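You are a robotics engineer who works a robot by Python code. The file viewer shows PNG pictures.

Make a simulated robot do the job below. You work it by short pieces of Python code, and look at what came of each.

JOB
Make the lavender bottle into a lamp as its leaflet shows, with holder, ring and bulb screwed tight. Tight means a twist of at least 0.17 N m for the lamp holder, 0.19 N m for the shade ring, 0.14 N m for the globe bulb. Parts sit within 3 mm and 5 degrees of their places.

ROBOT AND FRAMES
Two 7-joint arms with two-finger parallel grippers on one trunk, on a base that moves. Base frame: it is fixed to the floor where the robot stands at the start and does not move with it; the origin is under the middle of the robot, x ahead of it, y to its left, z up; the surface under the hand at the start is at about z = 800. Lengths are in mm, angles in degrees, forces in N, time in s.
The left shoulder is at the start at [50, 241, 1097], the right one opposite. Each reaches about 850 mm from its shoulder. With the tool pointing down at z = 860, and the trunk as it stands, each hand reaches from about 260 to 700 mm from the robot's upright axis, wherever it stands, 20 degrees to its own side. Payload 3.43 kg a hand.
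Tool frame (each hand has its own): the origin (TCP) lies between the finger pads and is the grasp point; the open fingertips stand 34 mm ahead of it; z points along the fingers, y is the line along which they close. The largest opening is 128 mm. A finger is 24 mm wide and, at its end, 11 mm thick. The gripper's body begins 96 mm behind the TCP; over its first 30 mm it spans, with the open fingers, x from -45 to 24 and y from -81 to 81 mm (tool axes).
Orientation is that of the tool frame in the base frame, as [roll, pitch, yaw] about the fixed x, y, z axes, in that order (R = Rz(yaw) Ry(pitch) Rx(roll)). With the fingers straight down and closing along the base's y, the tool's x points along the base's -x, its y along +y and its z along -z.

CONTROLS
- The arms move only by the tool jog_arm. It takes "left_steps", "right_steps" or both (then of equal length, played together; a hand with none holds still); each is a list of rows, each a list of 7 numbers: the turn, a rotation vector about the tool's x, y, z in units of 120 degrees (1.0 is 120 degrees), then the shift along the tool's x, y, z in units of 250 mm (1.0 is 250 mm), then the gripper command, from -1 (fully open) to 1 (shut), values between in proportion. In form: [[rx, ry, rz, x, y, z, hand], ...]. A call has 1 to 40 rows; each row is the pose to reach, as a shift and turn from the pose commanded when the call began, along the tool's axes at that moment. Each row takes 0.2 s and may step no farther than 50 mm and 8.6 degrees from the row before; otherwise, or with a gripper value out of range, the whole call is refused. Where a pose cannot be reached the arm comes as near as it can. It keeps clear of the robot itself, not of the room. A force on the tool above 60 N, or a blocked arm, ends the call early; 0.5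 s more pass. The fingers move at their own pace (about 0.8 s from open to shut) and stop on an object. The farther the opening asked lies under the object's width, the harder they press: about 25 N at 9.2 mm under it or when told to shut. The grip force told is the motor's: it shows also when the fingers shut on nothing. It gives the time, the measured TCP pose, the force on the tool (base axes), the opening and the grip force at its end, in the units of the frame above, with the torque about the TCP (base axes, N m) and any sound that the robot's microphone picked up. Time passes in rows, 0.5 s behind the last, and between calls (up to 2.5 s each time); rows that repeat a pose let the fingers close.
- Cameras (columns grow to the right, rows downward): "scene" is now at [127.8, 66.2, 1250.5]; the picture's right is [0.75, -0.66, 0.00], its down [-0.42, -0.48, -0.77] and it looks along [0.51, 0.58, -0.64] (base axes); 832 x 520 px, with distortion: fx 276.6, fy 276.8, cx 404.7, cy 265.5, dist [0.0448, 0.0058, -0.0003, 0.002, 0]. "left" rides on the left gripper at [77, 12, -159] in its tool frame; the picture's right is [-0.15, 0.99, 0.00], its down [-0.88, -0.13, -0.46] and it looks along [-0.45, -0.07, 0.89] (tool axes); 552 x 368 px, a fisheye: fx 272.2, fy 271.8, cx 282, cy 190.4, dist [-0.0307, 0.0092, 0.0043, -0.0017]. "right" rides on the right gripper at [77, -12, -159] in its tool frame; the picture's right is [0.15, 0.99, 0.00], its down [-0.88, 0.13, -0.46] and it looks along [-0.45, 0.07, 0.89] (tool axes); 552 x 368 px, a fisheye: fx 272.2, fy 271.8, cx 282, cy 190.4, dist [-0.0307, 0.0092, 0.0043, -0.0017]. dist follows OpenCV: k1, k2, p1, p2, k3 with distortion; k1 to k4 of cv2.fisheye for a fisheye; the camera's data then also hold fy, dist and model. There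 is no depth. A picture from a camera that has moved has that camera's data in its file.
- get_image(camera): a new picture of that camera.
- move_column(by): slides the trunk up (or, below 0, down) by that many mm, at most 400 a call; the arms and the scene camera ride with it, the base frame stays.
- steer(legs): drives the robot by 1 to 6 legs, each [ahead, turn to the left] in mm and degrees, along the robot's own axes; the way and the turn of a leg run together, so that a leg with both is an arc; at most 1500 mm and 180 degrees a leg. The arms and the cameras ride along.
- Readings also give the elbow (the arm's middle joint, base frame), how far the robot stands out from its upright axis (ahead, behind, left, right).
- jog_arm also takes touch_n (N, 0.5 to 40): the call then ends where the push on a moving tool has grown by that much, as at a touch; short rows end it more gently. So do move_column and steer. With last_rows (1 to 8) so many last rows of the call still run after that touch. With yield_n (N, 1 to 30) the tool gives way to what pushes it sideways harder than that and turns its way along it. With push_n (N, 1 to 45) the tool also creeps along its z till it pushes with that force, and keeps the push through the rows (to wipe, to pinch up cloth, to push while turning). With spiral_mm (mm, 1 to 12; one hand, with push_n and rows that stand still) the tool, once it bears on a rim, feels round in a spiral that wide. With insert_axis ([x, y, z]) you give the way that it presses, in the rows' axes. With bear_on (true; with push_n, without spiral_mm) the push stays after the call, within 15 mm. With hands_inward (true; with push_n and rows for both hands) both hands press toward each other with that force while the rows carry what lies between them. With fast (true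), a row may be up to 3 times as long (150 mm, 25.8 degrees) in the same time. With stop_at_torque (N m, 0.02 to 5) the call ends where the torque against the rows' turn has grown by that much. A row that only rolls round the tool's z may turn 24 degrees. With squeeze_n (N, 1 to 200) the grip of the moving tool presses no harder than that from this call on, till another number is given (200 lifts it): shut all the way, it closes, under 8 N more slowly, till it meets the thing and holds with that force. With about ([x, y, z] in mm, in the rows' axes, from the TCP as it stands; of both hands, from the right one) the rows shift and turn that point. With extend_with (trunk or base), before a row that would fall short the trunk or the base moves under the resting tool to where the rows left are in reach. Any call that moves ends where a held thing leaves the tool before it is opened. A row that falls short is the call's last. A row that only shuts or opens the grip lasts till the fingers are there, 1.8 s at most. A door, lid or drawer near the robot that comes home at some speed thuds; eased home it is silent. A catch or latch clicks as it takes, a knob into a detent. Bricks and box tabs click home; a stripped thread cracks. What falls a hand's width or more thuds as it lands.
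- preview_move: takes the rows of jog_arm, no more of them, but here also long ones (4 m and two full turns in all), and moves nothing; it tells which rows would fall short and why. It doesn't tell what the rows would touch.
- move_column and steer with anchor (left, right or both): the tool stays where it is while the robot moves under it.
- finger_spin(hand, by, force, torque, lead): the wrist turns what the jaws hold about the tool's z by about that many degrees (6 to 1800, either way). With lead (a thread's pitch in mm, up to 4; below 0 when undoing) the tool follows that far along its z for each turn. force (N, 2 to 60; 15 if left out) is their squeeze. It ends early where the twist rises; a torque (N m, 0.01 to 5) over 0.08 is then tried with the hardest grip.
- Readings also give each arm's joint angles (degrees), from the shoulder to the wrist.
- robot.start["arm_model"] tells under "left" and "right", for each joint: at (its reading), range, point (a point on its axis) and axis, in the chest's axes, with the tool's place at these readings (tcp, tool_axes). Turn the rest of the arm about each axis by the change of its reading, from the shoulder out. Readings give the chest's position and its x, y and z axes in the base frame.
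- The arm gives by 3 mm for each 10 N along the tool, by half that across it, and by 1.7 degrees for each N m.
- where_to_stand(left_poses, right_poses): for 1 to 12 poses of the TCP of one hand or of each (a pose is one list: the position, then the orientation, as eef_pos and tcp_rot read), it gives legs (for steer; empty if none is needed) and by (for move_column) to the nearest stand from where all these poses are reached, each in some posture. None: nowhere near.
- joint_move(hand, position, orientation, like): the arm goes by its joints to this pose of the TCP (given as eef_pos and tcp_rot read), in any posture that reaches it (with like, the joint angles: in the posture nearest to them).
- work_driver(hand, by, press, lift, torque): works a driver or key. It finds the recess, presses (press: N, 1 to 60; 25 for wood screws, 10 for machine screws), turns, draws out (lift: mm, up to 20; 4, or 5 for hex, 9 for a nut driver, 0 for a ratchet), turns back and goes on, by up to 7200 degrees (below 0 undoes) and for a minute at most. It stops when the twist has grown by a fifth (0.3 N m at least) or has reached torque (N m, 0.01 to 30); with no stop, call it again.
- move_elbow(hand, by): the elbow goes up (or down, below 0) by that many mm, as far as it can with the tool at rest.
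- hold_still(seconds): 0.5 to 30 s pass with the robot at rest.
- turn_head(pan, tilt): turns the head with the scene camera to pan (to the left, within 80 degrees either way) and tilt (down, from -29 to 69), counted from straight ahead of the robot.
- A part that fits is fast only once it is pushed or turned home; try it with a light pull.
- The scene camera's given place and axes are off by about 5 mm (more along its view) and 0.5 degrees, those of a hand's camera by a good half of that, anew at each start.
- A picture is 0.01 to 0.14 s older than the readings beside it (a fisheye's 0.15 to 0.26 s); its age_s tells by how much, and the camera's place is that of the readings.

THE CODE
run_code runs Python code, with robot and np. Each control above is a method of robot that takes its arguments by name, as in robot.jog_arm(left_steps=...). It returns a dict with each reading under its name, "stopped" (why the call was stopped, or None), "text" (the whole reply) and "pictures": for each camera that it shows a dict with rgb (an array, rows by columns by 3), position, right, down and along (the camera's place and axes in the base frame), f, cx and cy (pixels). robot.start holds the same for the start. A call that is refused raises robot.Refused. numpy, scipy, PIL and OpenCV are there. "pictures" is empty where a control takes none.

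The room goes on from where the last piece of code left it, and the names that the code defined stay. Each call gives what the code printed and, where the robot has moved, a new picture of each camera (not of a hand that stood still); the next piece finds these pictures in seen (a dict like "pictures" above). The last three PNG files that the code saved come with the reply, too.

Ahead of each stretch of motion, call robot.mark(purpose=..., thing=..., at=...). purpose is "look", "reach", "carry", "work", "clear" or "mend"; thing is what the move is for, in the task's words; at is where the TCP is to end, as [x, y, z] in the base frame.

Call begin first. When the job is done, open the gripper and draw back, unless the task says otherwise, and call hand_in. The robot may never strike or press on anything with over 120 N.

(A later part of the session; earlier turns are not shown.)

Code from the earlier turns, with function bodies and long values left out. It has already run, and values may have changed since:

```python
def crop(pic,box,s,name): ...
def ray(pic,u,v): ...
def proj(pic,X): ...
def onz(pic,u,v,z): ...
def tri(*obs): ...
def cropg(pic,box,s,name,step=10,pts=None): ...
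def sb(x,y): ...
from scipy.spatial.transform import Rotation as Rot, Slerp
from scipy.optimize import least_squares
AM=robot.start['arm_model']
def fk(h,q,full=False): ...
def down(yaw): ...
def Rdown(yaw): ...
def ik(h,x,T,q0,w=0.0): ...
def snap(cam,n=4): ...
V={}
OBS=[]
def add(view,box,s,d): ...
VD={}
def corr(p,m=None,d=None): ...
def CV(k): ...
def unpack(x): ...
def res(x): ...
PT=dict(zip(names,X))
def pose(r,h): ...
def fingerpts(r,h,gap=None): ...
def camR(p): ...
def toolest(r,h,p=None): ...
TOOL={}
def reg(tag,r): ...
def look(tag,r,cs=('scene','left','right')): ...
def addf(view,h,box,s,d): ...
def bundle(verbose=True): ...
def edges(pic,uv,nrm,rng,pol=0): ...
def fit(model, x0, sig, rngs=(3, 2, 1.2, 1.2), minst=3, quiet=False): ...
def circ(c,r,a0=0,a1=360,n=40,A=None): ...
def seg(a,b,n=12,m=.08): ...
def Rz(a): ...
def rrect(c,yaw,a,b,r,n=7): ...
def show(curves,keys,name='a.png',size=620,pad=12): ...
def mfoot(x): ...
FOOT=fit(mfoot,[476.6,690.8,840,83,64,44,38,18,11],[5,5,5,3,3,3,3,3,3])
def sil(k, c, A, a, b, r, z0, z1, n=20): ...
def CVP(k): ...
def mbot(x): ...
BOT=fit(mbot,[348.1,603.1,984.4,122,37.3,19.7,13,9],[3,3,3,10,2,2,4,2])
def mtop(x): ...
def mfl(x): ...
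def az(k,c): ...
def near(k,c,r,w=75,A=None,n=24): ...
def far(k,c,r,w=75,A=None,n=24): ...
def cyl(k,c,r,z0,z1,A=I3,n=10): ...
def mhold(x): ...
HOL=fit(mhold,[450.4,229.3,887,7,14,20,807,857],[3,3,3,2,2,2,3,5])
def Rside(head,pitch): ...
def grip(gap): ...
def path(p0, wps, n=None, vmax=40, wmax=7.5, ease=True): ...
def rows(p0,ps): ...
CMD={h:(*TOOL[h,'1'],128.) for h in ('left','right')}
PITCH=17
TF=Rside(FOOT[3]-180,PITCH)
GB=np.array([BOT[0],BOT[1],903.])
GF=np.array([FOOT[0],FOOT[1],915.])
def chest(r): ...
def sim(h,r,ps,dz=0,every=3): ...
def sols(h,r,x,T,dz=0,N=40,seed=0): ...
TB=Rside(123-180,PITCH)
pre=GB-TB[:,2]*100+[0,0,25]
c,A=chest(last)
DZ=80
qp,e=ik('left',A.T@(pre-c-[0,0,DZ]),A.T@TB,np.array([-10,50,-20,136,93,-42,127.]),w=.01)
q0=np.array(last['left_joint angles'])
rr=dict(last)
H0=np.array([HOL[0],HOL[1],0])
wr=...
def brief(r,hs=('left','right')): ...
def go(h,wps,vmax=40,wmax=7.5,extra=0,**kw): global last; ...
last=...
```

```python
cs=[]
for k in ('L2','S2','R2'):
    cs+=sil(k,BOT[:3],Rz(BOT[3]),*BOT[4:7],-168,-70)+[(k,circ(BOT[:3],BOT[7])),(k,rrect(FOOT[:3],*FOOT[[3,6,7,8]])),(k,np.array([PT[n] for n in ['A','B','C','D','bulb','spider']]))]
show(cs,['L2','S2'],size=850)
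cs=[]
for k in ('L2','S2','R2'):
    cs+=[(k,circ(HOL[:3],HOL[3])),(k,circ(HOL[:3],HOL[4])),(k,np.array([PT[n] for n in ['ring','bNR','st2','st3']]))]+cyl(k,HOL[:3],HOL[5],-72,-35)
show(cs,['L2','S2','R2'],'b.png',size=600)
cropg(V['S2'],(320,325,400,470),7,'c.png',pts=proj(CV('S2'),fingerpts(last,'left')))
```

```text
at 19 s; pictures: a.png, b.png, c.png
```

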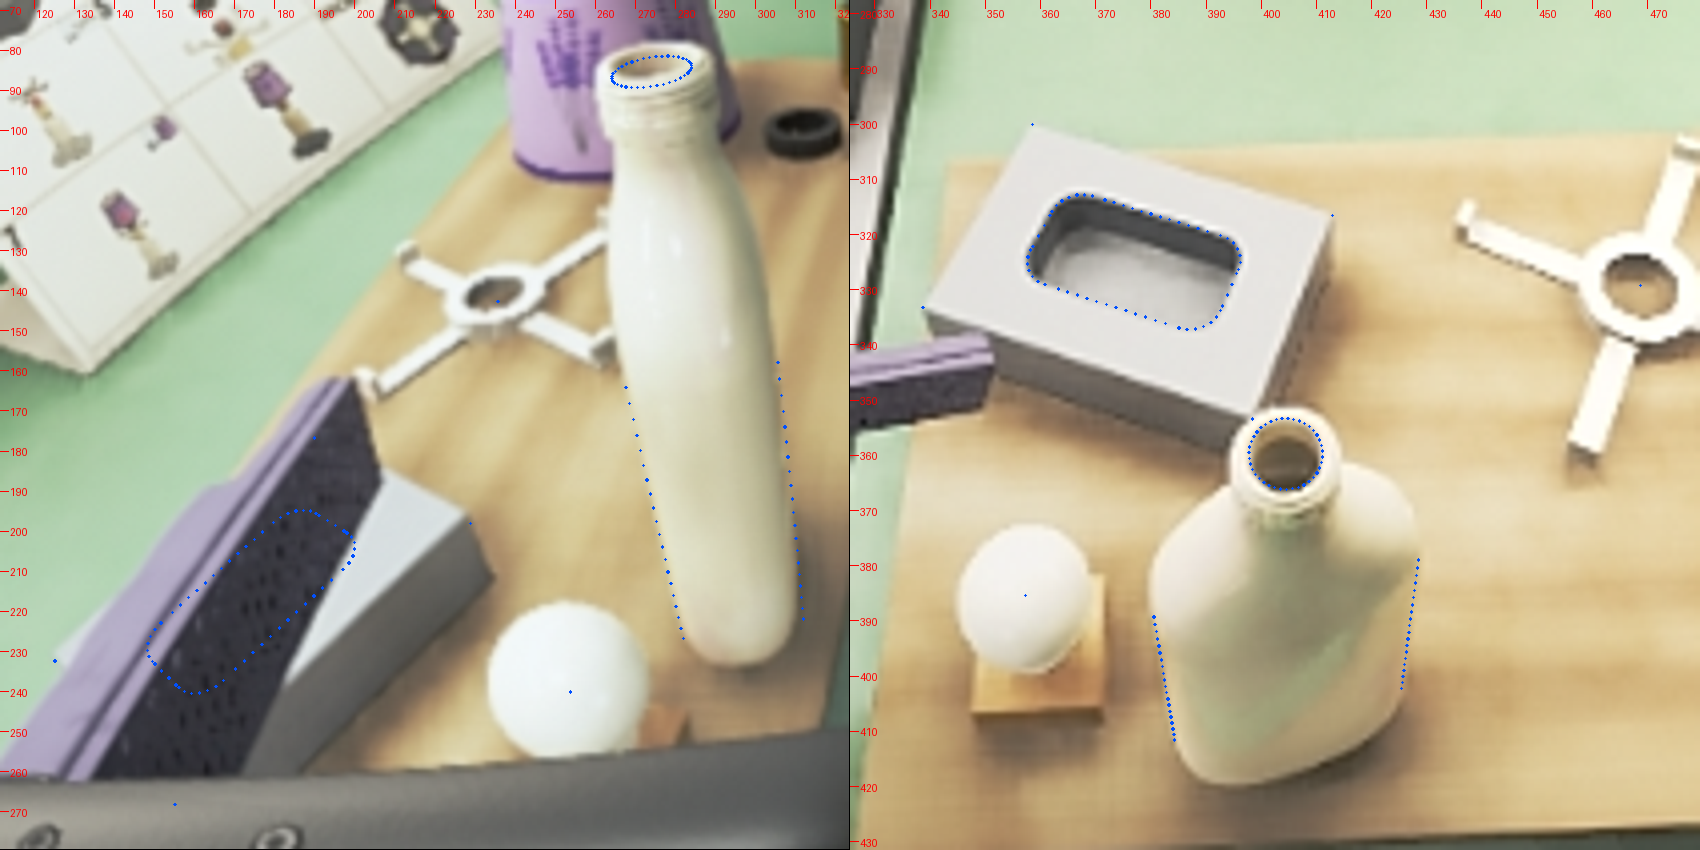

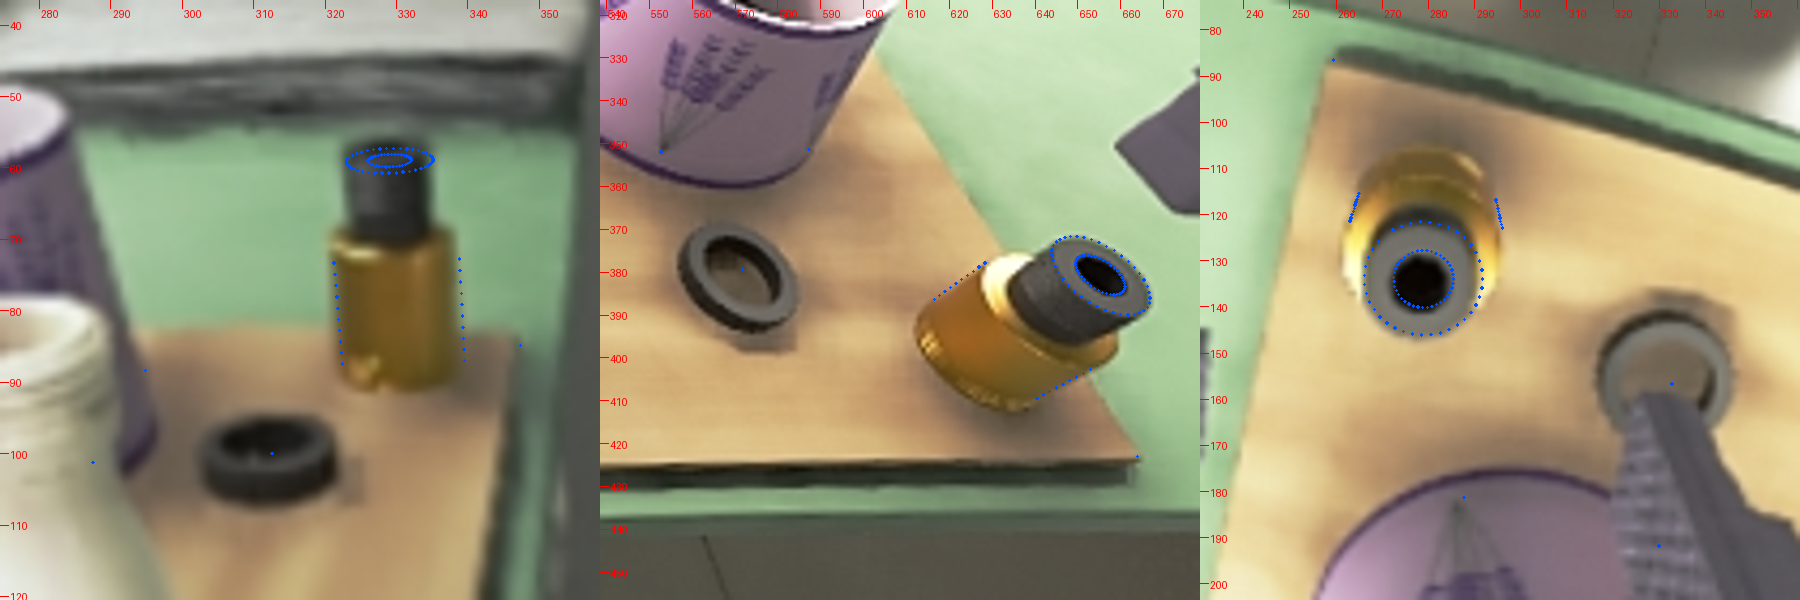

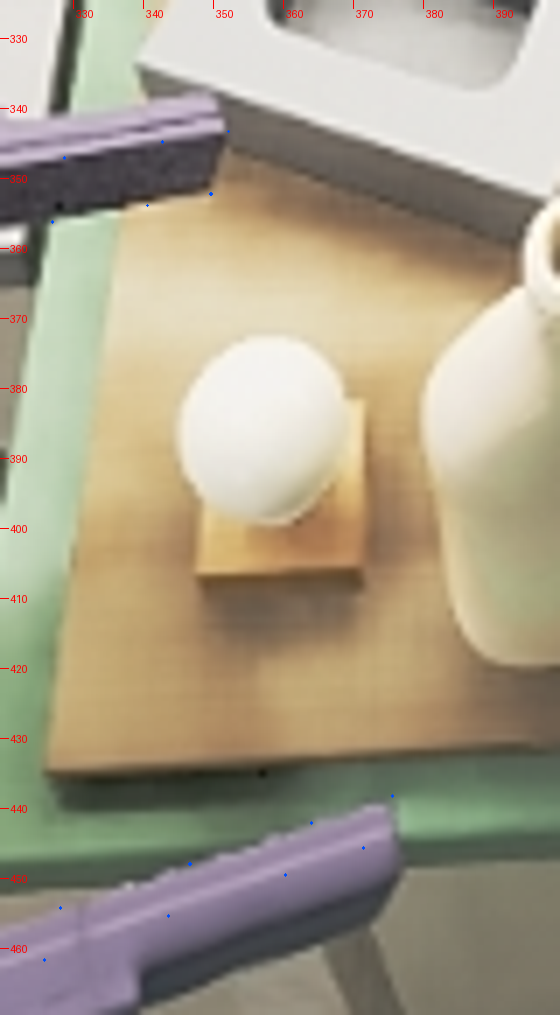

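```python
def sph(k,c,r,a0=0,a1=360,n=40):
    c=np.array(c); d=c-CVP(k); D=np.linalg.norm(d); d/=D
    u=np.cross(d,[0,0,1]); u/=np.linalg.norm(u); v=np.cross(u,d)   # v up-ish; angle 90 = top
    return (k,circ(c-d*r*r/D,r*np.sqrt(1-(r/D)**2),a0,a1,n,np.stack([u,v,d],1)))
def vpoint(k,name,c,curves,rngs=(2.5,1.5,1.)):
    p=CV(k); sh=np.zeros(2)
    for rng in rngs:
        N=[];B=[];W=[]
        for cu in curves:
            uv=proj(p,cu)+sh; t=np.gradient(uv,axis=0); t/=np.linalg.norm(t,axis=1)[:,None]+1e-9; n=np.stack([-t[:,1],t[:,0]],1)
            e,st=edges(V[k],uv,n,rng); N.append(n);B.append(((e-uv)*n).sum(1));W.append(np.minimum(1,np.sqrt(st/15))*(st>3))
        N,B,W=map(np.concatenate,(N,B,W))
        sh=sh+least_squares(lambda s:(N@s-B)*W/.3,[0,0],loss='soft_l1').x
    u=proj(p,c)[0]+sh
    OBS[:]=[o for o in OBS if not(o[0]==k and o[1]==name)]; OBS.append((k,name,u[0],u[1])); PT.setdefault(name,np.array(c))
    return sh.round(1)
def mring(x): return [c for k in ('S1','S2','R1','R0') for c in [(k,circ(x[:3],x[3])),far(k,x[:3],x[4],80),near(k,[x[0],x[1],x[5]],x[4],60)]]
RING=fit(mring,[457.7,317.1,819.5,14,20,806],[3,3,3,2,2,2])
def mshade(x): return [c for k in ('S1','S2','R1','S0') for c in [far(k,x[:3],x[3],85),near(k,x[:3],x[3],70),near(k,x[:3],x[6],70),near(k,[x[0],x[1],x[5]],x[4],60)]]
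t=tri((CV('S1'),606,263),(CV('R1'),45,101.5),(CV('S0'),481,236))[0]; print(t)
SH=fit(mshade,[*t,48,60,806,46],[5,5,5,4,4,2,4],rngs=(4,3,2,1,1))
def mbulb(x): return [sph('S1',x[:3],x[3],-30,210),sph('S2',x[:3],x[3],-30,210),sph('R1',x[:3],x[3]),sph('L1',x[:3],x[3],-30,210)]
BULB=fit(mbulb,[344.7,683.4,862.3,21.5],[3,3,3,3])
def mspid(x): return [(k,circ(x[:3],x[3])) for k in ('S1','S2','R1','L0','S0')]
SP=fit(mspid,[521.6,503,817.5,14],[3,3,3,2])
for k in ('S1','S2','L0','L1','L2','R1'): print(k,'btop',vpoint(k,'btop',BOT[:3],[circ(BOT[:3],BOT[7])]),end='; ')
for k in ('S0','S1','S2','L0','R0','R1','R2'): print(k,'holder',vpoint(k,'holder',HOL[:3],[circ(HOL[:3],HOL[3]),circ(HOL[:3],HOL[4])]),end='; ')
print(vpoint('L2','holder',HOL[:3],[far('L2',HOL[:3],HOL[4])[1],near('L2',[*HOL[:2],HOL[6]],HOL[5])[1]]+[c[1] for c in cyl('L2',HOL[:3],HOL[5],-72,-35)]))
for k in ('S0','S1','S2','L0','L2','R0','R1'): print(k,'ring',vpoint(k,'ring',RING[:3],[circ(RING[:3],RING[3]),far(k,RING[:3],RING[4],80)[1],near(k,[*RING[:2],RING[5]],RING[4],80)[1]]),end='; ')
for k in ('S0','S1','S2','L0','L1','L2','R0','R1'): print(k,'spider',vpoint(k,'spider',SP[:3],[circ(SP[:3],SP[3])]),end='; ')
for k in ('S0','S1','S2','R0','R1','R2'): print(k,'pocket',vpoint(k,'pocket',FOOT[:3],[rrect(FOOT[:3],*FOOT[[3,6,7,8]])]),end='; ')
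for k in ('S1','S2','R1','L1','L2'): print(k,'bulb',vpoint(k,'bulb',BULB[:3],[sph(k,BULB[:3],BULB[3],-30,210 if k!='R1' else 330)[1]]),end='; ')
addf('S2','left',(320,325),7,{(1,-1):(225,132),(-1,-1):(210,188),(1,1):(388,802)})
OBS+=[('L2','A',228.1,196.2),('L2','D',124.6,230.6),('S2','A',398.1,353.5),('S2','B',413.2,316.5),('S2','C',358.3,300.0),('S2','D',338.3,333.6),('S2','bNL',326,434.8),('S2','bNR',664.8,423.6),('R2','bNR',258.2,86.9)]
bundle()
show(mring(RING)+mshade(SH),['S1','R1'],size=800)
```

```text
fit [457.66 317.29 819.28  14.57  20.75 807.5 ] sd [0.11 0.1  0.19 0.08 0.14 0.32]
   res [('S1', 0.13), ('S1', 0.24), ('S1', 0.17), ('S2', 0.21), ('S2', 0.24), ('S2', 0.17), ('R1', 0.2), ('R1', 0.16), ('R1', 0.11), ('R0', 0.18), ('R0', 0.17), ('R0', 0.33)]
[564.9 325.2 914.7]
fit [565.52 324.96 915.49  50.92  65.16 812.71  50.7 ] sd [0.16 0.12 0.15 0.1  0.57 0.8  0.14]
   res [('S1', 0.48), ('S1', 0.42), ('S1', 0.39), ('S1', 0.38), ('S2', 0.49), ('S2', 0.44), ('S2', 0.47), ('S2', 0.32), ('R1', 0.42), ('R1', 0.53), ('R1', 0.5), ('R1', 0.44), ('S0', 0.31), ('S0', 0.15), ('S0', 0.21), ('S0', 0.42)]
fit [344.91 683.44 861.11  20.09] sd [0.11 0.09 0.34 0.08]
   res [('S1', 0.15), ('S2', 0.2), ('R1', 0.29), ('L1', 0.21)]
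fit [522.85 502.69 816.11  14.04] sd [0.27 0.15 0.36 0.1 ]
   res [('S1', 0.21), ('S2', 0.21), ('R1', 0.3), ('L0', 0.5), ('S0', 0.17)]
S1 btop [-0.1  0. ]; S2 btop [-0.1  0.3]; L0 btop [-0.1  0.4]; L1 btop [-0.6 -0.7]; L2 btop [-0.  -2.2]; R1 btop [ 0.3 -0.2]; S0 holder [0.1 0.1]; S1 holder [-0.1  0.1]; S2 holder [0.4 0.3]; L0 holder [-0.7  0.5]; R0 holder [0.1 0.2]; R1 holder [0.3 0.1]; R2 holder [-0.8  1.1]; [-0.7 -1.6]
S0 ring [0.1 0.1]; S1 ring [-0.1 -0. ]; S2 ring [0.2 0.2]; L0 ring [-0.7  0.6]; L2 ring [-0.7 -2.1]; R0 ring [-0.   0.2]; R1 ring [0.1 0. ]; S0 spider [-0.2  0. ]; S1 spider [-0.2 -0.1]; S2 spider [-0.1  0. ]; L0 spider [-0.5  0.4]; L1 spider [-0.3 -0.3]; L2 spider [-0.5 -2.4]; R0 spider [0.2 0.1]; R1 spider [ 0.  -0.2]; S0 pocket [0.2 0.2]; S1 pocket [-0.2 -0.1]; S2 pocket [-0.1  0. ]; R0 pocket [-0.1  0.1]; R1 pocket [-0.2 -0.2]; R2 pocket [-0.8 -0.1]; S1 bulb [-0.1  0. ]; S2 bulb [-0.   0.2]; R1 bulb [-0.2  0.1]; L1 bulb [-0.2 -0. ]; L2 bulb [-0.5 -2.7]; {'scene': array([ 1.42,  2.5 ,  8.7 , -0.38, -0.04,  0.23]), 'left': array([-2.27,  1.04,  1.18, -0.4 ,  0.07, -0.04]), 'right': array([ 3.59,  0.21, -0.49, -0.25,  0.14, -0.16])} [-0.46 -0.15 -0.04  0.13 -0.65] 
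 {'scene': array([0.68, 0.83, 0.63, 0.1 , 0.08, 0.07]), 'left': array([0.36, 0.43, 0.53, 0.09, 0.08, 0.07]), 'right': array([0.38, 0.53, 0.59, 0.11, 0.08, 0.06])} rms 2.579553885310059 fing [ 1.83  1.29 -0.02  0.4  -0.93 -2.58 -1.79 -0.21  0.04 -1.32  0.38 -1.21 -0.27  0.9  -0.2   0.11 -0.73 -0.63  0.2   0.31 -0.76 -0.84 -0.4   0.82
 -0.62  1.38 -0.48 -0.2 ]
A [425.99 632.77 840.58] [0.53 0.44 0.76]
B [513.23 621.96 841.04] [0.7  0.48 0.94]
C [528.26 748.4  843.07] [1.43 0.82 2.2 ]
D [437.63 755.14 856.71] [2.8 2.3 6.6]
bFL [525.76 788.41 809.38] [1.55 1.08 2.65]
bFR [676.13 251.28 806.14] [2.89 1.56 3.13]
bNL [279.06 721.07 806.72] [0.49 0.51 0.94]
bNR [426.35 182.98 806.72] [0.63 0.62 1.02]
btop [347.63 602.53 986.4 ] [0.35 0.35 0.54]
bulb [345.59 683.08 861.93] [0.47 0.4  0.8 ]
g [399.99 783.08 800.86] [0.89 0.93 2.22]
holder [451.76 229.08 888.08] [0.53 0.52 0.75]
kFR [641.44 866.9  875.55] [2.8  1.89 2.99]
kNR [541.5  839.66 872.94] [1.65 1.35 2.38]
kb [541.38 838.56 802.73] [1.78 1.44 2.92]
l1 [498.81 854.91 877.93] [1.33 1.34 2.18]
l2 [586.89 879.17 878.2 ] [2.18 1.8  2.7 ]
l3 [571.75 938.69 877.93] [2.19 2.29 2.81]
pocket [477.49 690.48 841.55] [0.65 0.54 0.99]
ring [458.76 317.45 821.03] [0.6  0.56 0.83]
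sNL [321.52 697.25 824.15] [0.53 0.5  0.98]
sNR [332.27 658.91 824.28] [0.56 0.49 1.19]
spider [523.12 502.98 818.51] [0.64 0.48 0.8 ]
st1 [550.78 389.37 826.48] [1.5  1.17 2.12]
st2 [505.25 342.81 823.72] [0.79 0.64 1.12]
st3 [520.44 280.41 825.59] [1.   0.76 1.36]
tNL [259.15 739.8  796.57] [0.54 0.54 1.06]
at 19 s; pictures: a.png
```

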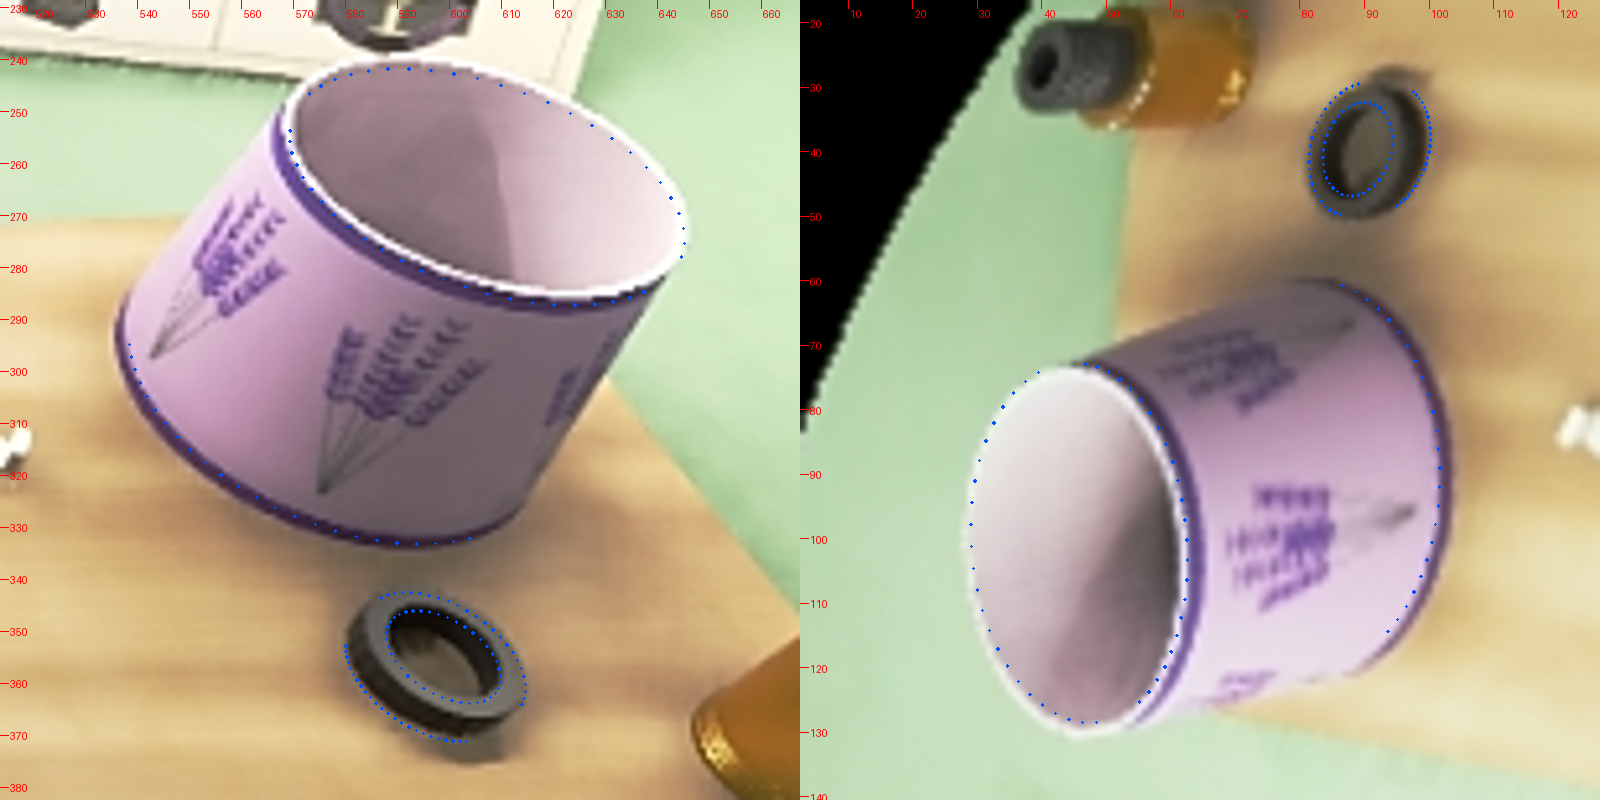

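```python
OBS[:]=[(o if o[:2]!=('L2','D') else ('L2','C',o[2],o[3])) for o in OBS]
bundle(False); print({k:PT[k] for k in ['btop','pocket','holder','ring','spider','bulb','bNL','bNR']}); print(VD)
def mfoot2(x):
    c=x[:3]; A=Rz(x[3]); co=[c+A@[sx*x[4],sy*x[5],0] for sx,sy in((-1,1),(-1,-1),(1,-1),(1,1))]
    return mfoot(x)+[(k,rrect(c,x[3],x[6],x[7],x[8])) for k in ('S2','R2')]+[('S2',seg(co[i],co[(i+1)%4],m=.2)) for i in range(4)]
FOOT=fit(mfoot2,FOOT,[5,5,5,3,3,3,3,3,3])
def sup(a,b,p,n=360):
    t=np.linspace(0,2*np.pi,n,endpoint=False)
    return np.stack([a*np.sign(np.cos(t))*np.abs(np.cos(t))**(2/p),b*np.sign(np.sin(t))*np.abs(np.sin(t))**(2/p)],1)
def sil2(k,c,A,poly,z0,z1,n=20):
    e=A.T@(CVP(k)-c); d=poly-e[:2]; an=(np.arctan2(d[:,1],d[:,0])-np.arctan2(-e[1],-e[0])+np.pi)%(2*np.pi)
    return [(k,seg(c+A@[*p,z0],c+A@[*p,z1],n,0)) for p in (poly[an.argmax()],poly[an.argmin()])]
def mbot2(x):
    c=x[:3]; A=Rz(x[3]); out=[]; poly=sup(*x[4:7],n=1440)
    for k in ('S1','S2','S0','L0','L1','L2','R2'): out+=sil2(k,c,A,poly,-165,-70)
    for k in ('S1','S2','R1','L0','L1','L2'): out+=[(k,circ(c,x[7]))]
    xs=np.linspace(-26,26,24); ys=x[5]*(1-np.abs(xs/x[4])**x[6])**(1/x[6])
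    for k in ('S1','S2','L0'): out+=[(k,c+np.stack([xs,ys,0*xs+x[8]],1)@A.T)]
    return out
B2=fit(mbot2,[*PT['btop'],123,37,18.5,3.5,8.8,-175],[3,3,3,10,2,2,1,2,5])
show(mbot2(B2),['S1','S2','L0','L2'],size=500)
```

```text
{'scene': array([ 1.55,  2.36,  8.82, -0.42, -0.04,  0.2 ]), 'left': array([-1.99,  0.79,  1.48, -0.43,  0.  , -0.01]), 'right': array([ 3.63,  0.15, -0.44, -0.24,  0.13, -0.17])} [-0.77 -0.14 -0.07  0.13 -0.46] 
 {'scene': array([0.67, 0.81, 0.62, 0.09, 0.08, 0.07]), 'left': array([0.35, 0.42, 0.51, 0.09, 0.07, 0.07]), 'right': array([0.38, 0.52, 0.59, 0.11, 0.08, 0.06])} rms 0.2361591967148438 fing [ 1.97  1.26  0.11  0.32 -1.04 -2.56 -1.9  -0.23 -0.14 -1.02  0.29 -0.93 -0.24  0.85 -0.1   0.1  -0.79 -0.76  0.14  0.16 -0.81 -0.85 -0.32  0.61
 -0.55  1.15 -0.48 -0.41]
{'btop': array([347.57, 602.34, 986.43]), 'pocket': array([477.43, 690.42, 841.29]), 'holder': array([451.83, 229.06, 888.15]), 'ring': array([458.81, 317.36, 821.07]), 'spider': array([523.05, 502.82, 818.58]), 'bulb': array([345.52, 682.9 , 862.2 ]), 'bNL': array([278.99, 720.9 , 806.29]), 'bNR': array([426.41, 182.94, 806.91])}
{'L0': array([-0.07,  0.17,  0.03,  0.01,  0.  ,  0.01]), 'L1': array([ 0.07, -0.15,  0.02, -0.03,  0.01,  0.  ]), 'R0': array([ 0.14,  0.12,  0.05,  0.02, -0.03, -0.02]), 'R1': array([-0.19,  0.04,  0.64, -0.02,  0.01,  0.01]), 'S0': array([-0.04, -0.3 ,  0.03, -0.04, -0.01, -0.01]), 'S1': array([ 0.13,  0.15,  0.09,  0.02, -0.01, -0.01]), 'L2': array([-0.15,  0.32, -0.37,  0.05,  0.03, -0.  ]), 'R2': array([-0.17,  0.18,  0.08,  0.03,  0.01,  0.  ]), 'S2': array([ 0.08,  0.05, -0.19,  0.01, -0.  ,  0.02])}
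fit [477.65 690.6  841.02  83.14  64.26  44.47  38.42  20.76  11.78] sd [0.09 0.08 0.15 0.11 0.09 0.08 0.15 0.09 0.54]
   res [('S1', 0.21), ('R1', 0.23), ('S0', 0.17), ('R1', 0.18), ('R1', 0.12), ('R1', 0.11), ('R1', 0.08), ('S1', 0.13), ('S1', 0.15), ('S1', 0.11), ('S1', 0.31), ('L1', 0.11), ('L1', 0.13), ('S0', 0.19), ('L0', 0.19), ('S2', 0.19), ('R2', 0.24), ('S2', 0.15), ('S2', 0.27), ('S2', 0.11), ('S2', 0.1)]
code21:10: RuntimeWarning: divide by zero encountered in power
  return np.stack([a*np.sign(np.cos(t))*np.abs(np.cos(t))**(2/p),b*np.sign(np.sin(t))*np.abs(np.sin(t))**(2/p)],1)
code21:10: RuntimeWarning: invalid value encountered in multiply
  return np.stack([a*np.sign(np.cos(t))*np.abs(np.cos(t))**(2/p),b*np.sign(np.sin(t))*np.abs(np.sin(t))**(2/p)],1)
code21:18: RuntimeWarning: invalid value encountered in power
  xs=np.linspace(-26,26,24); ys=x[5]*(1-np.abs(xs/x[4])**x[6])**(1/x[6])
fit [ 347.81  602.33  986.2   122.87   37.14   19.23    2.57    8.68 -168.56] sd [0.06 0.06 0.11 0.24 0.13 0.08 0.06 0.06 0.44]
   res [('S1', 0.31), ('S1', 0.27), ('S2', 0.15), ('S2', 0.31), ('S0', 0.25), ('S0', 0.13), ('L0', 0.22), ('L0', 0.35), ('L1', 0.12), ('L1', 0.14), ('L2', 0.23), ('L2', 0.33), ('R2', 0.25), ('R2', 0.1), ('S1', 0.34), ('S2', 0.27), ('R1', 0.34), ('L0', 0.2), ('L1', 0.42), ('L2', 0.41), ('S1', 0.19), ('S2', 0.37), ('L0', 0.63)]
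at 19 s; pictures: a.png
```

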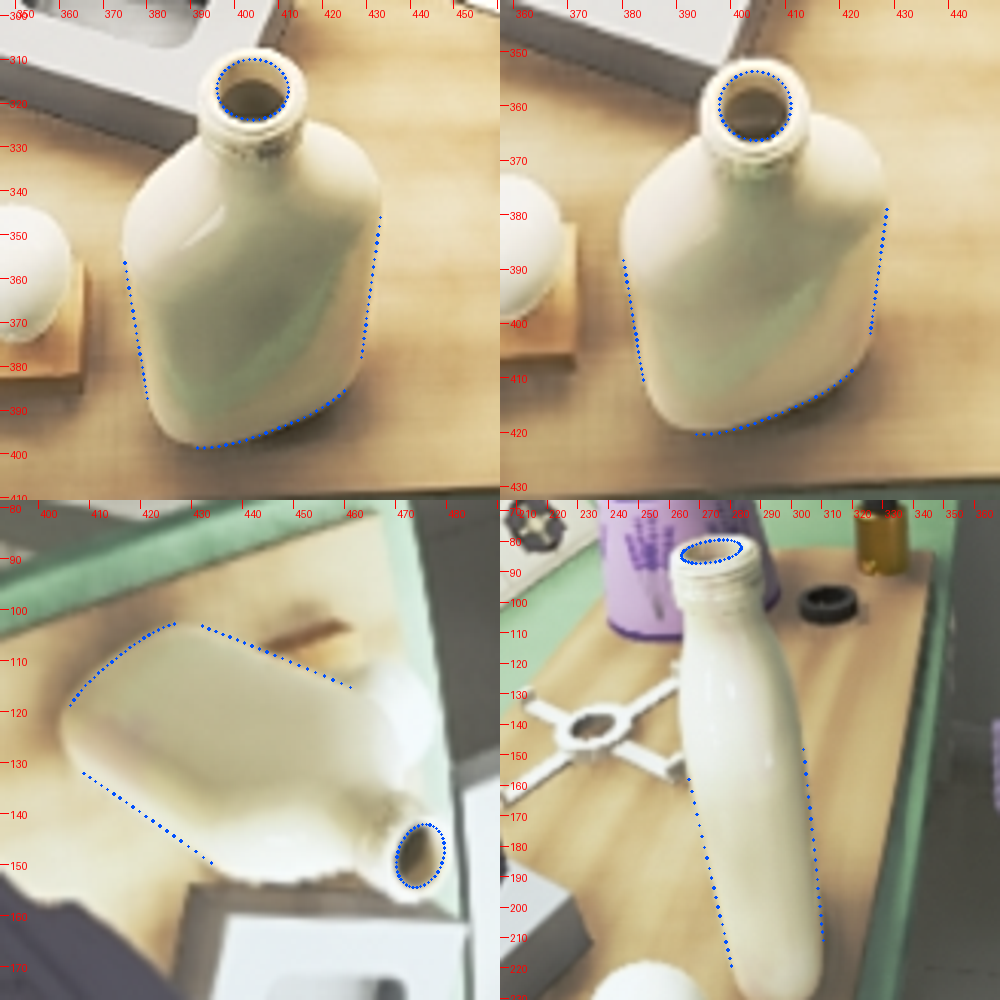

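```python
GB=np.array([B2[0],B2[1],904.])
robot.mark(purpose='reach',thing='lavender bottle',at=list(GB))
go('left',[(GB-TB[:,2]*45+[0,0,5],TB,70),(GB,TB,56)],vmax=35)
x,T=pose(last,'left'); print('err',x-GB,np.degrees(Rot.from_matrix(T@TB.T).as_rotvec()))
if np.linalg.norm(x-GB)<2.5 and not last['stopped']:
    go('left',[(GB,TB,0)])
look('3',last)
```

```text
t 20.5 stopped: None chest z 1196.0
   left [348.3, 601.1, 902.3] [179.9, -73.1, -56.9] F [0.3, 0.5, 0.1] M [0.0, 0.04, 0.01] gap 55.8 0.0 q [0.8, 32.3, -37.3, 123.3, 73.4, -41.6, 131.5]
   left joints allow a turn about the tool's z of : [360.0, -50.0]
err [ 0.49 -1.23 -1.7 ] [-0.1  -0.03  0.  ]
t 21.7 stopped: None chest z 1196.0
   left [348.4, 601.1, 902.5] [179.9, -73.0, -56.9] F [-0.1, -0.4, 0.1] M [0.0, 0.0, 0.01] gap 38.2 25.8 q [0.8, 32.3, -37.3, 123.4, 73.3, -41.7, 131.6]
   left_mean force : [0.0, -0.13, -0.17]
   right_mean force : [-0.28, -0.11, -0.21]
   left joints allow a turn about the tool's z of : [360.0, -50.0]
at 22 s; pictures: scene, left
```

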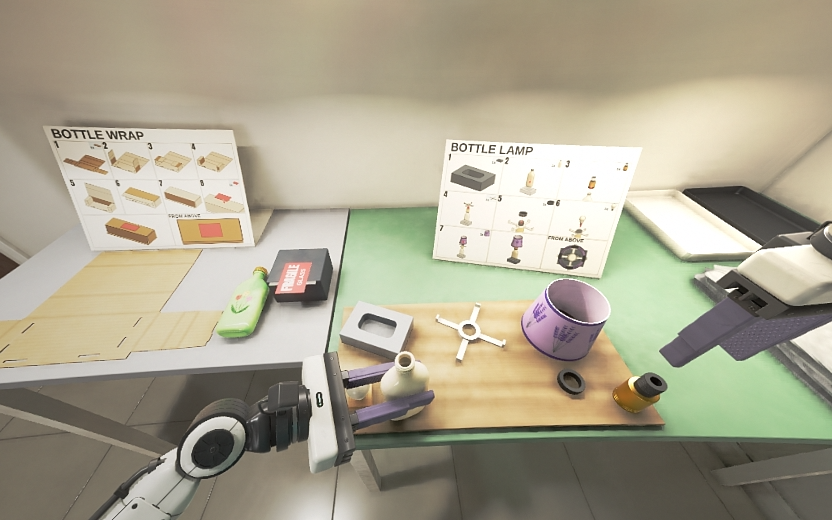

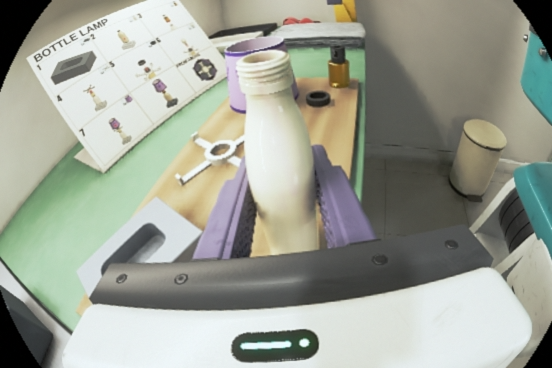

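```python
def addstatic(k,which):
    for n in which:
        c=PT[n]
        cu={'pocket':lambda:[rrect(c,*FOOT[[3,6,7,8]])],'spider':lambda:[circ(c,SP[3])],
            'ring':lambda:[circ(c,RING[3]),far(k,c,RING[4],80)[1],near(k,c-[0,0,11.8],RING[4],80)[1]],
            'holder':lambda:[circ(c,HOL[3]),circ(c,HOL[4])],
            'bulb':lambda:[sph(k,c,BULB[3],-30,210)[1]]}[n]()
        print(k,n,vpoint(k,n,c,cu),end='; ')
    print()
addstatic('L3',['pocket','spider','ring']); addstatic('S3',['pocket','spider','ring','holder']); addstatic('R3',['pocket','holder'])
bundle(False); print(PT['pocket'],VD['L3'])
bt=fit(lambda x:[(k,circ(x,8.7)) for k in ('S3','L3')],B2[:3],[2,2,.3])
x,T=TOOL['left','3']; x=x+VD['L3'][:3]; print(x)
BIN=T.T@(bt-x); BRIN=T.T@Rz(122.9)      # bottle top and axes in the tool
CMD['left']=(x,T,0)
PK=(PT['pocket']+FOOT[:3])/2
TF=Rz(FOOT[3])@BRIN.T
def lpose(zbot): return np.array([PK[0],PK[1],zbot+180])-TF@BIN
robot.mark(purpose='carry',thing='lavender bottle',at=list(lpose(819)))
go('left',[(x+[2,0,42],T,0),(lpose(860)*.8+.2*(x+[0,0,54]),Rz(6)@TF,0),(lpose(847),TF,0)],vmax=30,wmax=6)
print('target',lpose(847),Rot.from_matrix(TF).as_euler('xyz',degrees=True))
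look('4',last)
```

```text
L3 pocket [-0.8 -0.7]; L3 spider [-0.5 -0.1]; L3 ring [-0.7 -0. ]; 
S3 pocket [ 0. -0.]; S3 spider [-0. -0.]; S3 ring [0.2 0.1]; S3 holder [0.4 0.2]; 
R3 pocket [-0.5  0.2]; R3 holder [-0.4  0. ]; 
{'scene': array([ 1.6 ,  2.5 ,  8.86, -0.39, -0.06,  0.19]), 'left': array([-2.02,  0.83,  1.38, -0.43,  0.02, -0.02]), 'right': array([ 3.57,  0.03, -0.61, -0.29,  0.14, -0.19])} [-0.84 -0.01 -0.06  0.14 -0.54] 
 {'scene': array([0.65, 0.8 , 0.59, 0.09, 0.07, 0.06]), 'left': array([0.34, 0.41, 0.48, 0.08, 0.07, 0.06]), 'right': array([0.38, 0.51, 0.56, 0.11, 0.07, 0.06])} rms 0.22740339084326722 fing [ 2.05  1.17  0.17  0.25 -1.11 -2.54 -2.   -0.23 -0.21 -1.16  0.21 -1.03 -0.34  0.83 -0.23  0.12 -0.79 -0.74  0.17  0.19 -0.8  -0.81 -0.41  0.75
 -0.64  1.31 -0.61 -0.22]
[477.68 690.42 841.62] [-0.27 -0.02 -0.12 -0.    0.02 -0.02]
fit [348.   602.39 986.72] sd [0.15 0.16 0.08]
   res [('S3', 0.26), ('L3', 0.34)]
[348.52 601.53 903.41]
t 24.1 stopped: None chest z 1196.0
   left [476.1, 689.0, 942.9] [179.3, -72.9, -96.1] F [0.3, 0.1, -1.5] M [0.01, -0.05, 0.05] gap 38.2 25.5 q [50.7, 12.9, -39.4, 53.4, 110.1, -96.6, 90.6]
   left joints allow a turn about the tool's z of : [260.0, -80.0]
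target [477.52 689.52 943.69] [-179.97  -73.03  -96.87]
at 24 s; pictures: scene, left
```

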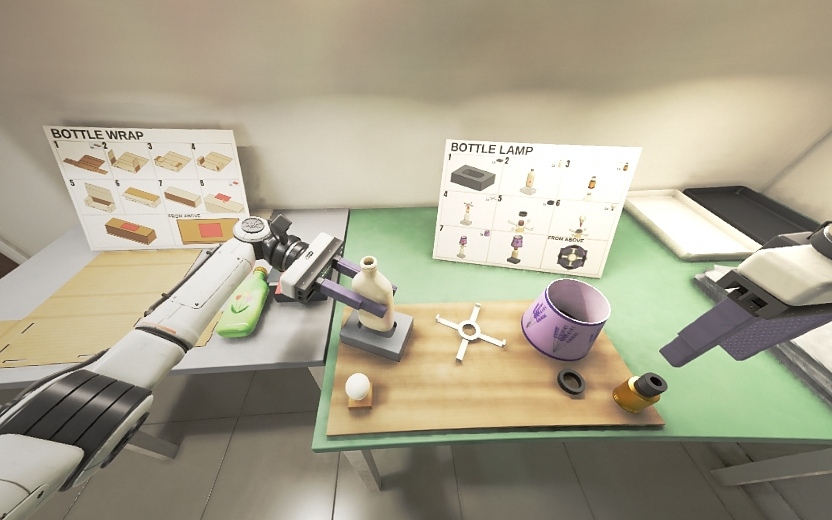

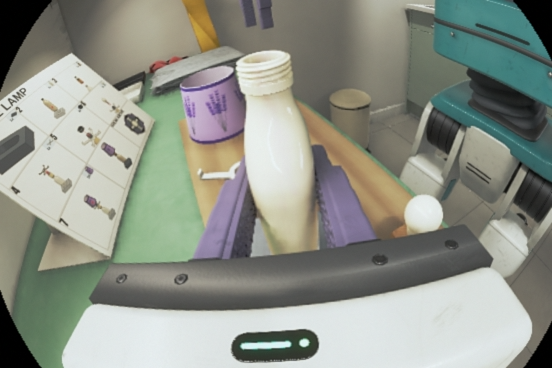

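```python
addstatic('S4',['spider','ring','holder','bulb']); addstatic('R4',['holder']); addstatic('L4',['bulb'])
bundle(False)
print(np.abs(V['L4']['rgb'][50:140,245:290].astype(float)-V['L3']['rgb'][50:140,245:290]).mean())
x,T=TOOL['left','4']; x=x+VD['L4'][:3]; print('kin top',x+T@BIN,'axis',(T@BRIN)[:,2]*180,'yaw',np.degrees(np.arctan2((T@BRIN)[1,0],(T@BRIN)[0,0])))
poly=sup(*B2[4:7],n=2880)
def tilt(a,b): return Rot.from_rotvec(np.radians([a,b,0])).as_matrix()
def mb3(x,tag='4'):
    c=x[:3]; A=tilt(x[3],x[4])@Rz(83.2); out=[]
    for k in ('S'+tag,): out+=sil2(k,c,A,poly,-168,-125)+sil2(k,c,A,poly,-72,-62,6)+[(k,circ(c,8.7,A=A))]
    out+=sil2('R'+tag,c,A,poly,-168,-110)
    out+=[('L'+tag,circ(c,8.7,A=A))]
    xs=np.linspace(-26,26,24); ys=B2[5]*(1-np.abs(xs/B2[4])**B2[6])**(1/B2[6])
    out+=[('S'+tag,c+np.stack([xs,ys,0*xs+B2[8]],1)@A.T)]
    return out
b3=fit(mb3,[*(x+T@BIN),0,0],[2,2,2,1,1])
print('bottom',b3[:3]-180*tilt(*b3[3:5])[:,2],'pocket',PT['pocket'])
show(mb3(b3)+[(k,rrect(PT['pocket'],*FOOT[[3,6,7,8]])) for k in ('S4','R4')],['S4','R4'],size=800)
```

```text
S4 spider [-0.1 -0. ]; S4 ring [0.1 0.1]; S4 holder [0.2 0.1]; S4 bulb [-0.   0.1]; 
R4 holder [-0.3 -0.2]; 
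L4 bulb [-1.2  3.2]; 
{'scene': array([ 1.64,  2.71,  9.22, -0.38, -0.05,  0.18]), 'left': array([-2.06,  0.72,  1.59, -0.43,  0.04, -0.06]), 'right': array([ 3.64, -0.18, -0.3 , -0.33,  0.12, -0.2 ])} [-0.88  0.09 -0.04  0.14 -0.32] 
 {'scene': array([0.65, 0.8 , 0.57, 0.09, 0.07, 0.06]), 'left': array([0.34, 0.41, 0.47, 0.08, 0.07, 0.06]), 'right': array([0.37, 0.5 , 0.54, 0.11, 0.07, 0.06])} rms 0.22781424433337635 fing [ 2.03  1.01  0.16  0.11 -0.88 -2.63 -1.8  -0.29 -0.27 -1.26  0.1  -1.1  -0.33  1.03 -0.27  0.33 -1.04 -0.85 -0.06  0.08 -0.9  -0.87 -0.37  0.69
 -0.61  1.26 -0.55 -0.16]
25.10962962962963
kin top [ 476.83  689.72 1027.33] axis [  0.36  -0.3  180.  ] yaw 83.22374650398598
fit [ 476.55  689.46 1027.12    0.37    0.31] sd [0.16 0.25 0.09 0.18 0.09]
   res [('S4', 0.52), ('S4', 0.25), ('S4', 0.27), ('S4', 0.06), ('S4', 0.37), ('R4', 0.3), ('R4', 0.18), ('L4', 0.37), ('S4', 0.32)]
bottom [475.59 690.63 847.13] pocket [478.09 690.44 841.02]
at 24 s; pictures: a.png
```

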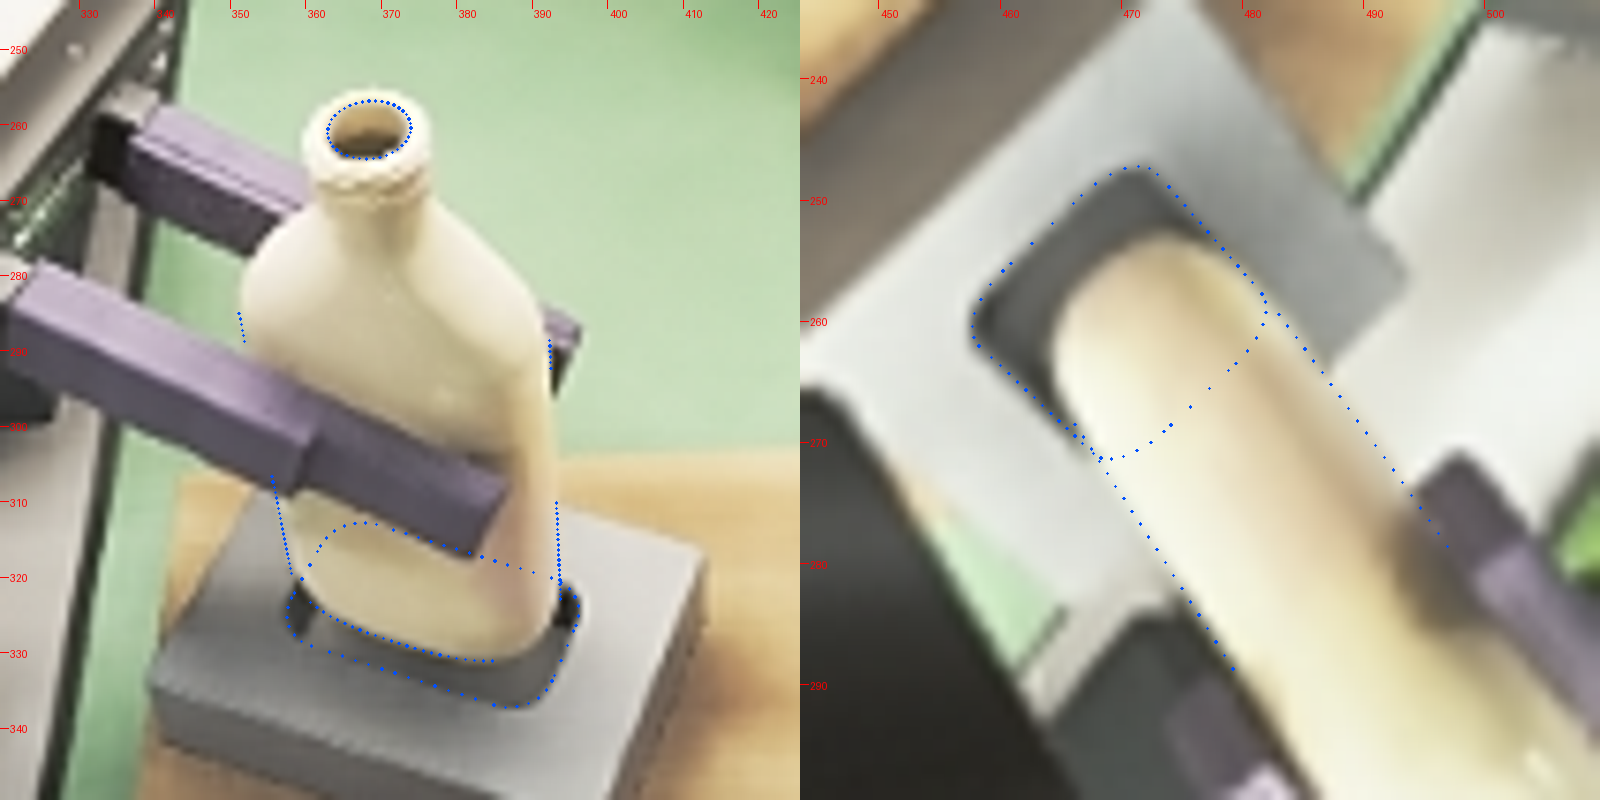

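```python
show([sph('L4',PT['bulb'],BULB[3])],['L4'],'b.png',size=400)
def rel(h,d=(0,0,0),rot=(0,0,0),gap=None):
    x,T,g=CMD[h]; return (x+np.array(d,float),Rot.from_rotvec(np.radians(rot)).as_matrix()@T,g if gap is None else gap)
def play(h,ps,**kw):
    global last
    last=robot.jog_arm(**{h+'_steps':rows(CMD[h],ps)},**kw)
    CMD[h]=ps[-1] if not last['stopped'] and 'push_n' not in kw else (*pose(last,h),ps[-1][2])
    brief(last,(h,)); return last
robot.mark(purpose='carry',thing='lavender bottle',at=list(lpose(819)))
play('left',[rel('left',(1.6,.3,dz),(-.2,-.2,0)) for dz in (-2,-6,-11,-16,-21,-24.5,-26.5,-28,-29,-30,-31,-32,-33)],touch_n=6)
look('5',last)
```

```text
t 25.9 stopped: stopped in row 6 (left hand): the force on the tool changed by as much as was asked; the commanded pose now lies on the row's line, as far along as the tool got chest z 1195.9
   left [478.4, 690.9, 926.9] [-179.3, -73.1, -97.6] F [0.3, -0.2, -1.9] M [0.0, 0.01, 0.04] gap 38.2 25.2 q [50.8, 11.6, -39.6, 49.3, 109.3, -97.2, 86.8]
   left joints allow a turn about the tool's z of : [260.0, -90.0]
   stopped in row 6 (left hand) : the force on the tool changed by as much as was asked; the commanded pose now lies on the row's line, as far along as the tool got
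at 26 s; pictures: scene, left, b.png
```

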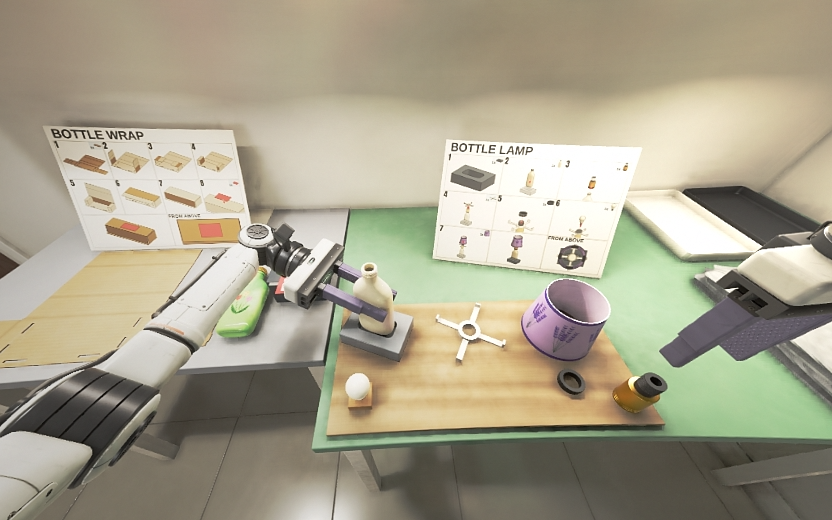

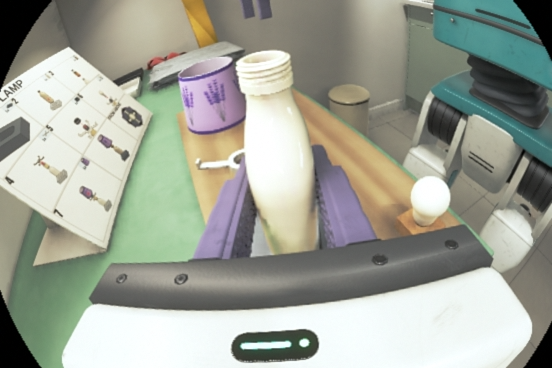

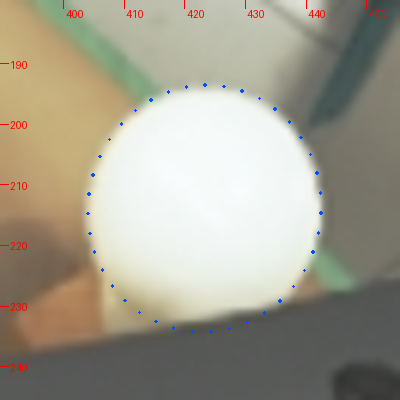

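```python
addstatic('S5',['spider','ring','holder','bulb']); addstatic('R5',['holder']); addstatic('L5',['bulb'])
bundle(False); print({k:VD[k] for k in ('L2','L3','L4','L5')},PT['bulb'])
print([(o[0],(proj(CV(o[0]),PT['bulb'])[0]-o[2:]).round(1)) for o in OBS if o[1]=='bulb'])
x,T=TOOL['left','5']; x=x+VD['L5'][:3]; print('kin top',x+T@BIN,'axis',(T@BRIN)[:,2]*180)
def mb4(x): return mb3(x,'5')[:-1]
b3=fit(mb4,[*(x+T@BIN),0,0],[2,2,2,1,1])
print('bottom',b3[:3]-180*tilt(*b3[3:5])[:,2],'pocket',PT['pocket'])
show(mb4(b3)+[(k,rrect(PT['pocket'],*FOOT[[3,6,7,8]])) for k in ('S5','R5')],['S5','R5'],size=800)
```

```text
S5 spider [-0. -0.]; S5 ring [0.1 0.1]; S5 holder [0.2 0. ]; S5 bulb [-0.  -0.1]; 
R5 holder [-0.  -0.2]; 
L5 bulb [ 1.  -2.2]; 
{'scene': array([ 1.61,  2.62,  9.02, -0.38, -0.05,  0.19]), 'left': array([-2.05,  0.79,  1.47, -0.43,  0.03, -0.04]), 'right': array([ 3.61, -0.07, -0.48, -0.31,  0.13, -0.19])} [-0.81  0.11 -0.04  0.14 -0.45] 
 {'scene': array([0.65, 0.79, 0.56, 0.09, 0.07, 0.06]), 'left': array([0.34, 0.41, 0.46, 0.08, 0.07, 0.06]), 'right': array([0.37, 0.5 , 0.55, 0.11, 0.07, 0.06])} rms 0.2286714341198651 fing [ 2.05  1.09  0.18  0.18 -1.   -2.62 -1.91 -0.28 -0.25 -1.22  0.15 -1.07 -0.35  0.9  -0.26  0.21 -0.92 -0.78  0.05  0.14 -0.87 -0.84 -0.41  0.72
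 -0.65  1.29 -0.6  -0.21]
{'L2': array([-0.08,  0.58, -0.39,  0.06,  0.02,  0.01]), 'L3': array([-0.26,  0.04, -0.17,  0.  ,  0.02, -0.01]), 'L4': array([-0.52, -0.49,  0.82, -0.05,  0.05, -0.  ]), 'L5': array([ 0.31,  0.25, -0.46,  0.03, -0.03,  0.  ])} [346.06 683.03 861.29]
[('S1', array([ 0.2, -0.1])), ('S2', array([ 0.1, -0.1])), ('R1', array([ 0. , -0.1])), ('L1', array([ 0.1, -0.1])), ('L2', array([-0.2,  0.3])), ('S4', array([ 0.1, -0. ])), ('L4', array([ 0.3, -1. ])), ('S5', array([0., 0.])), ('L5', array([-0.2,  0.4]))]
kin top [ 478.76  692.31 1009.42] axis [ -0.88   0.43 180.  ]
fit [ 478.94  691.69 1009.02    0.15   -0.72] sd [0.12 0.28 0.1  0.17 0.1 ]
   res [('S5', 0.24), ('S5', 0.26), ('S5', 0.27), ('S5', 0.2), ('S5', 0.4), ('R5', 0.29), ('R5', 0.25), ('L5', 0.37)]
bottom [481.2  692.15 829.03] pocket [477.91 690.42 841.3 ]
at 26 s; pictures: a.png
```

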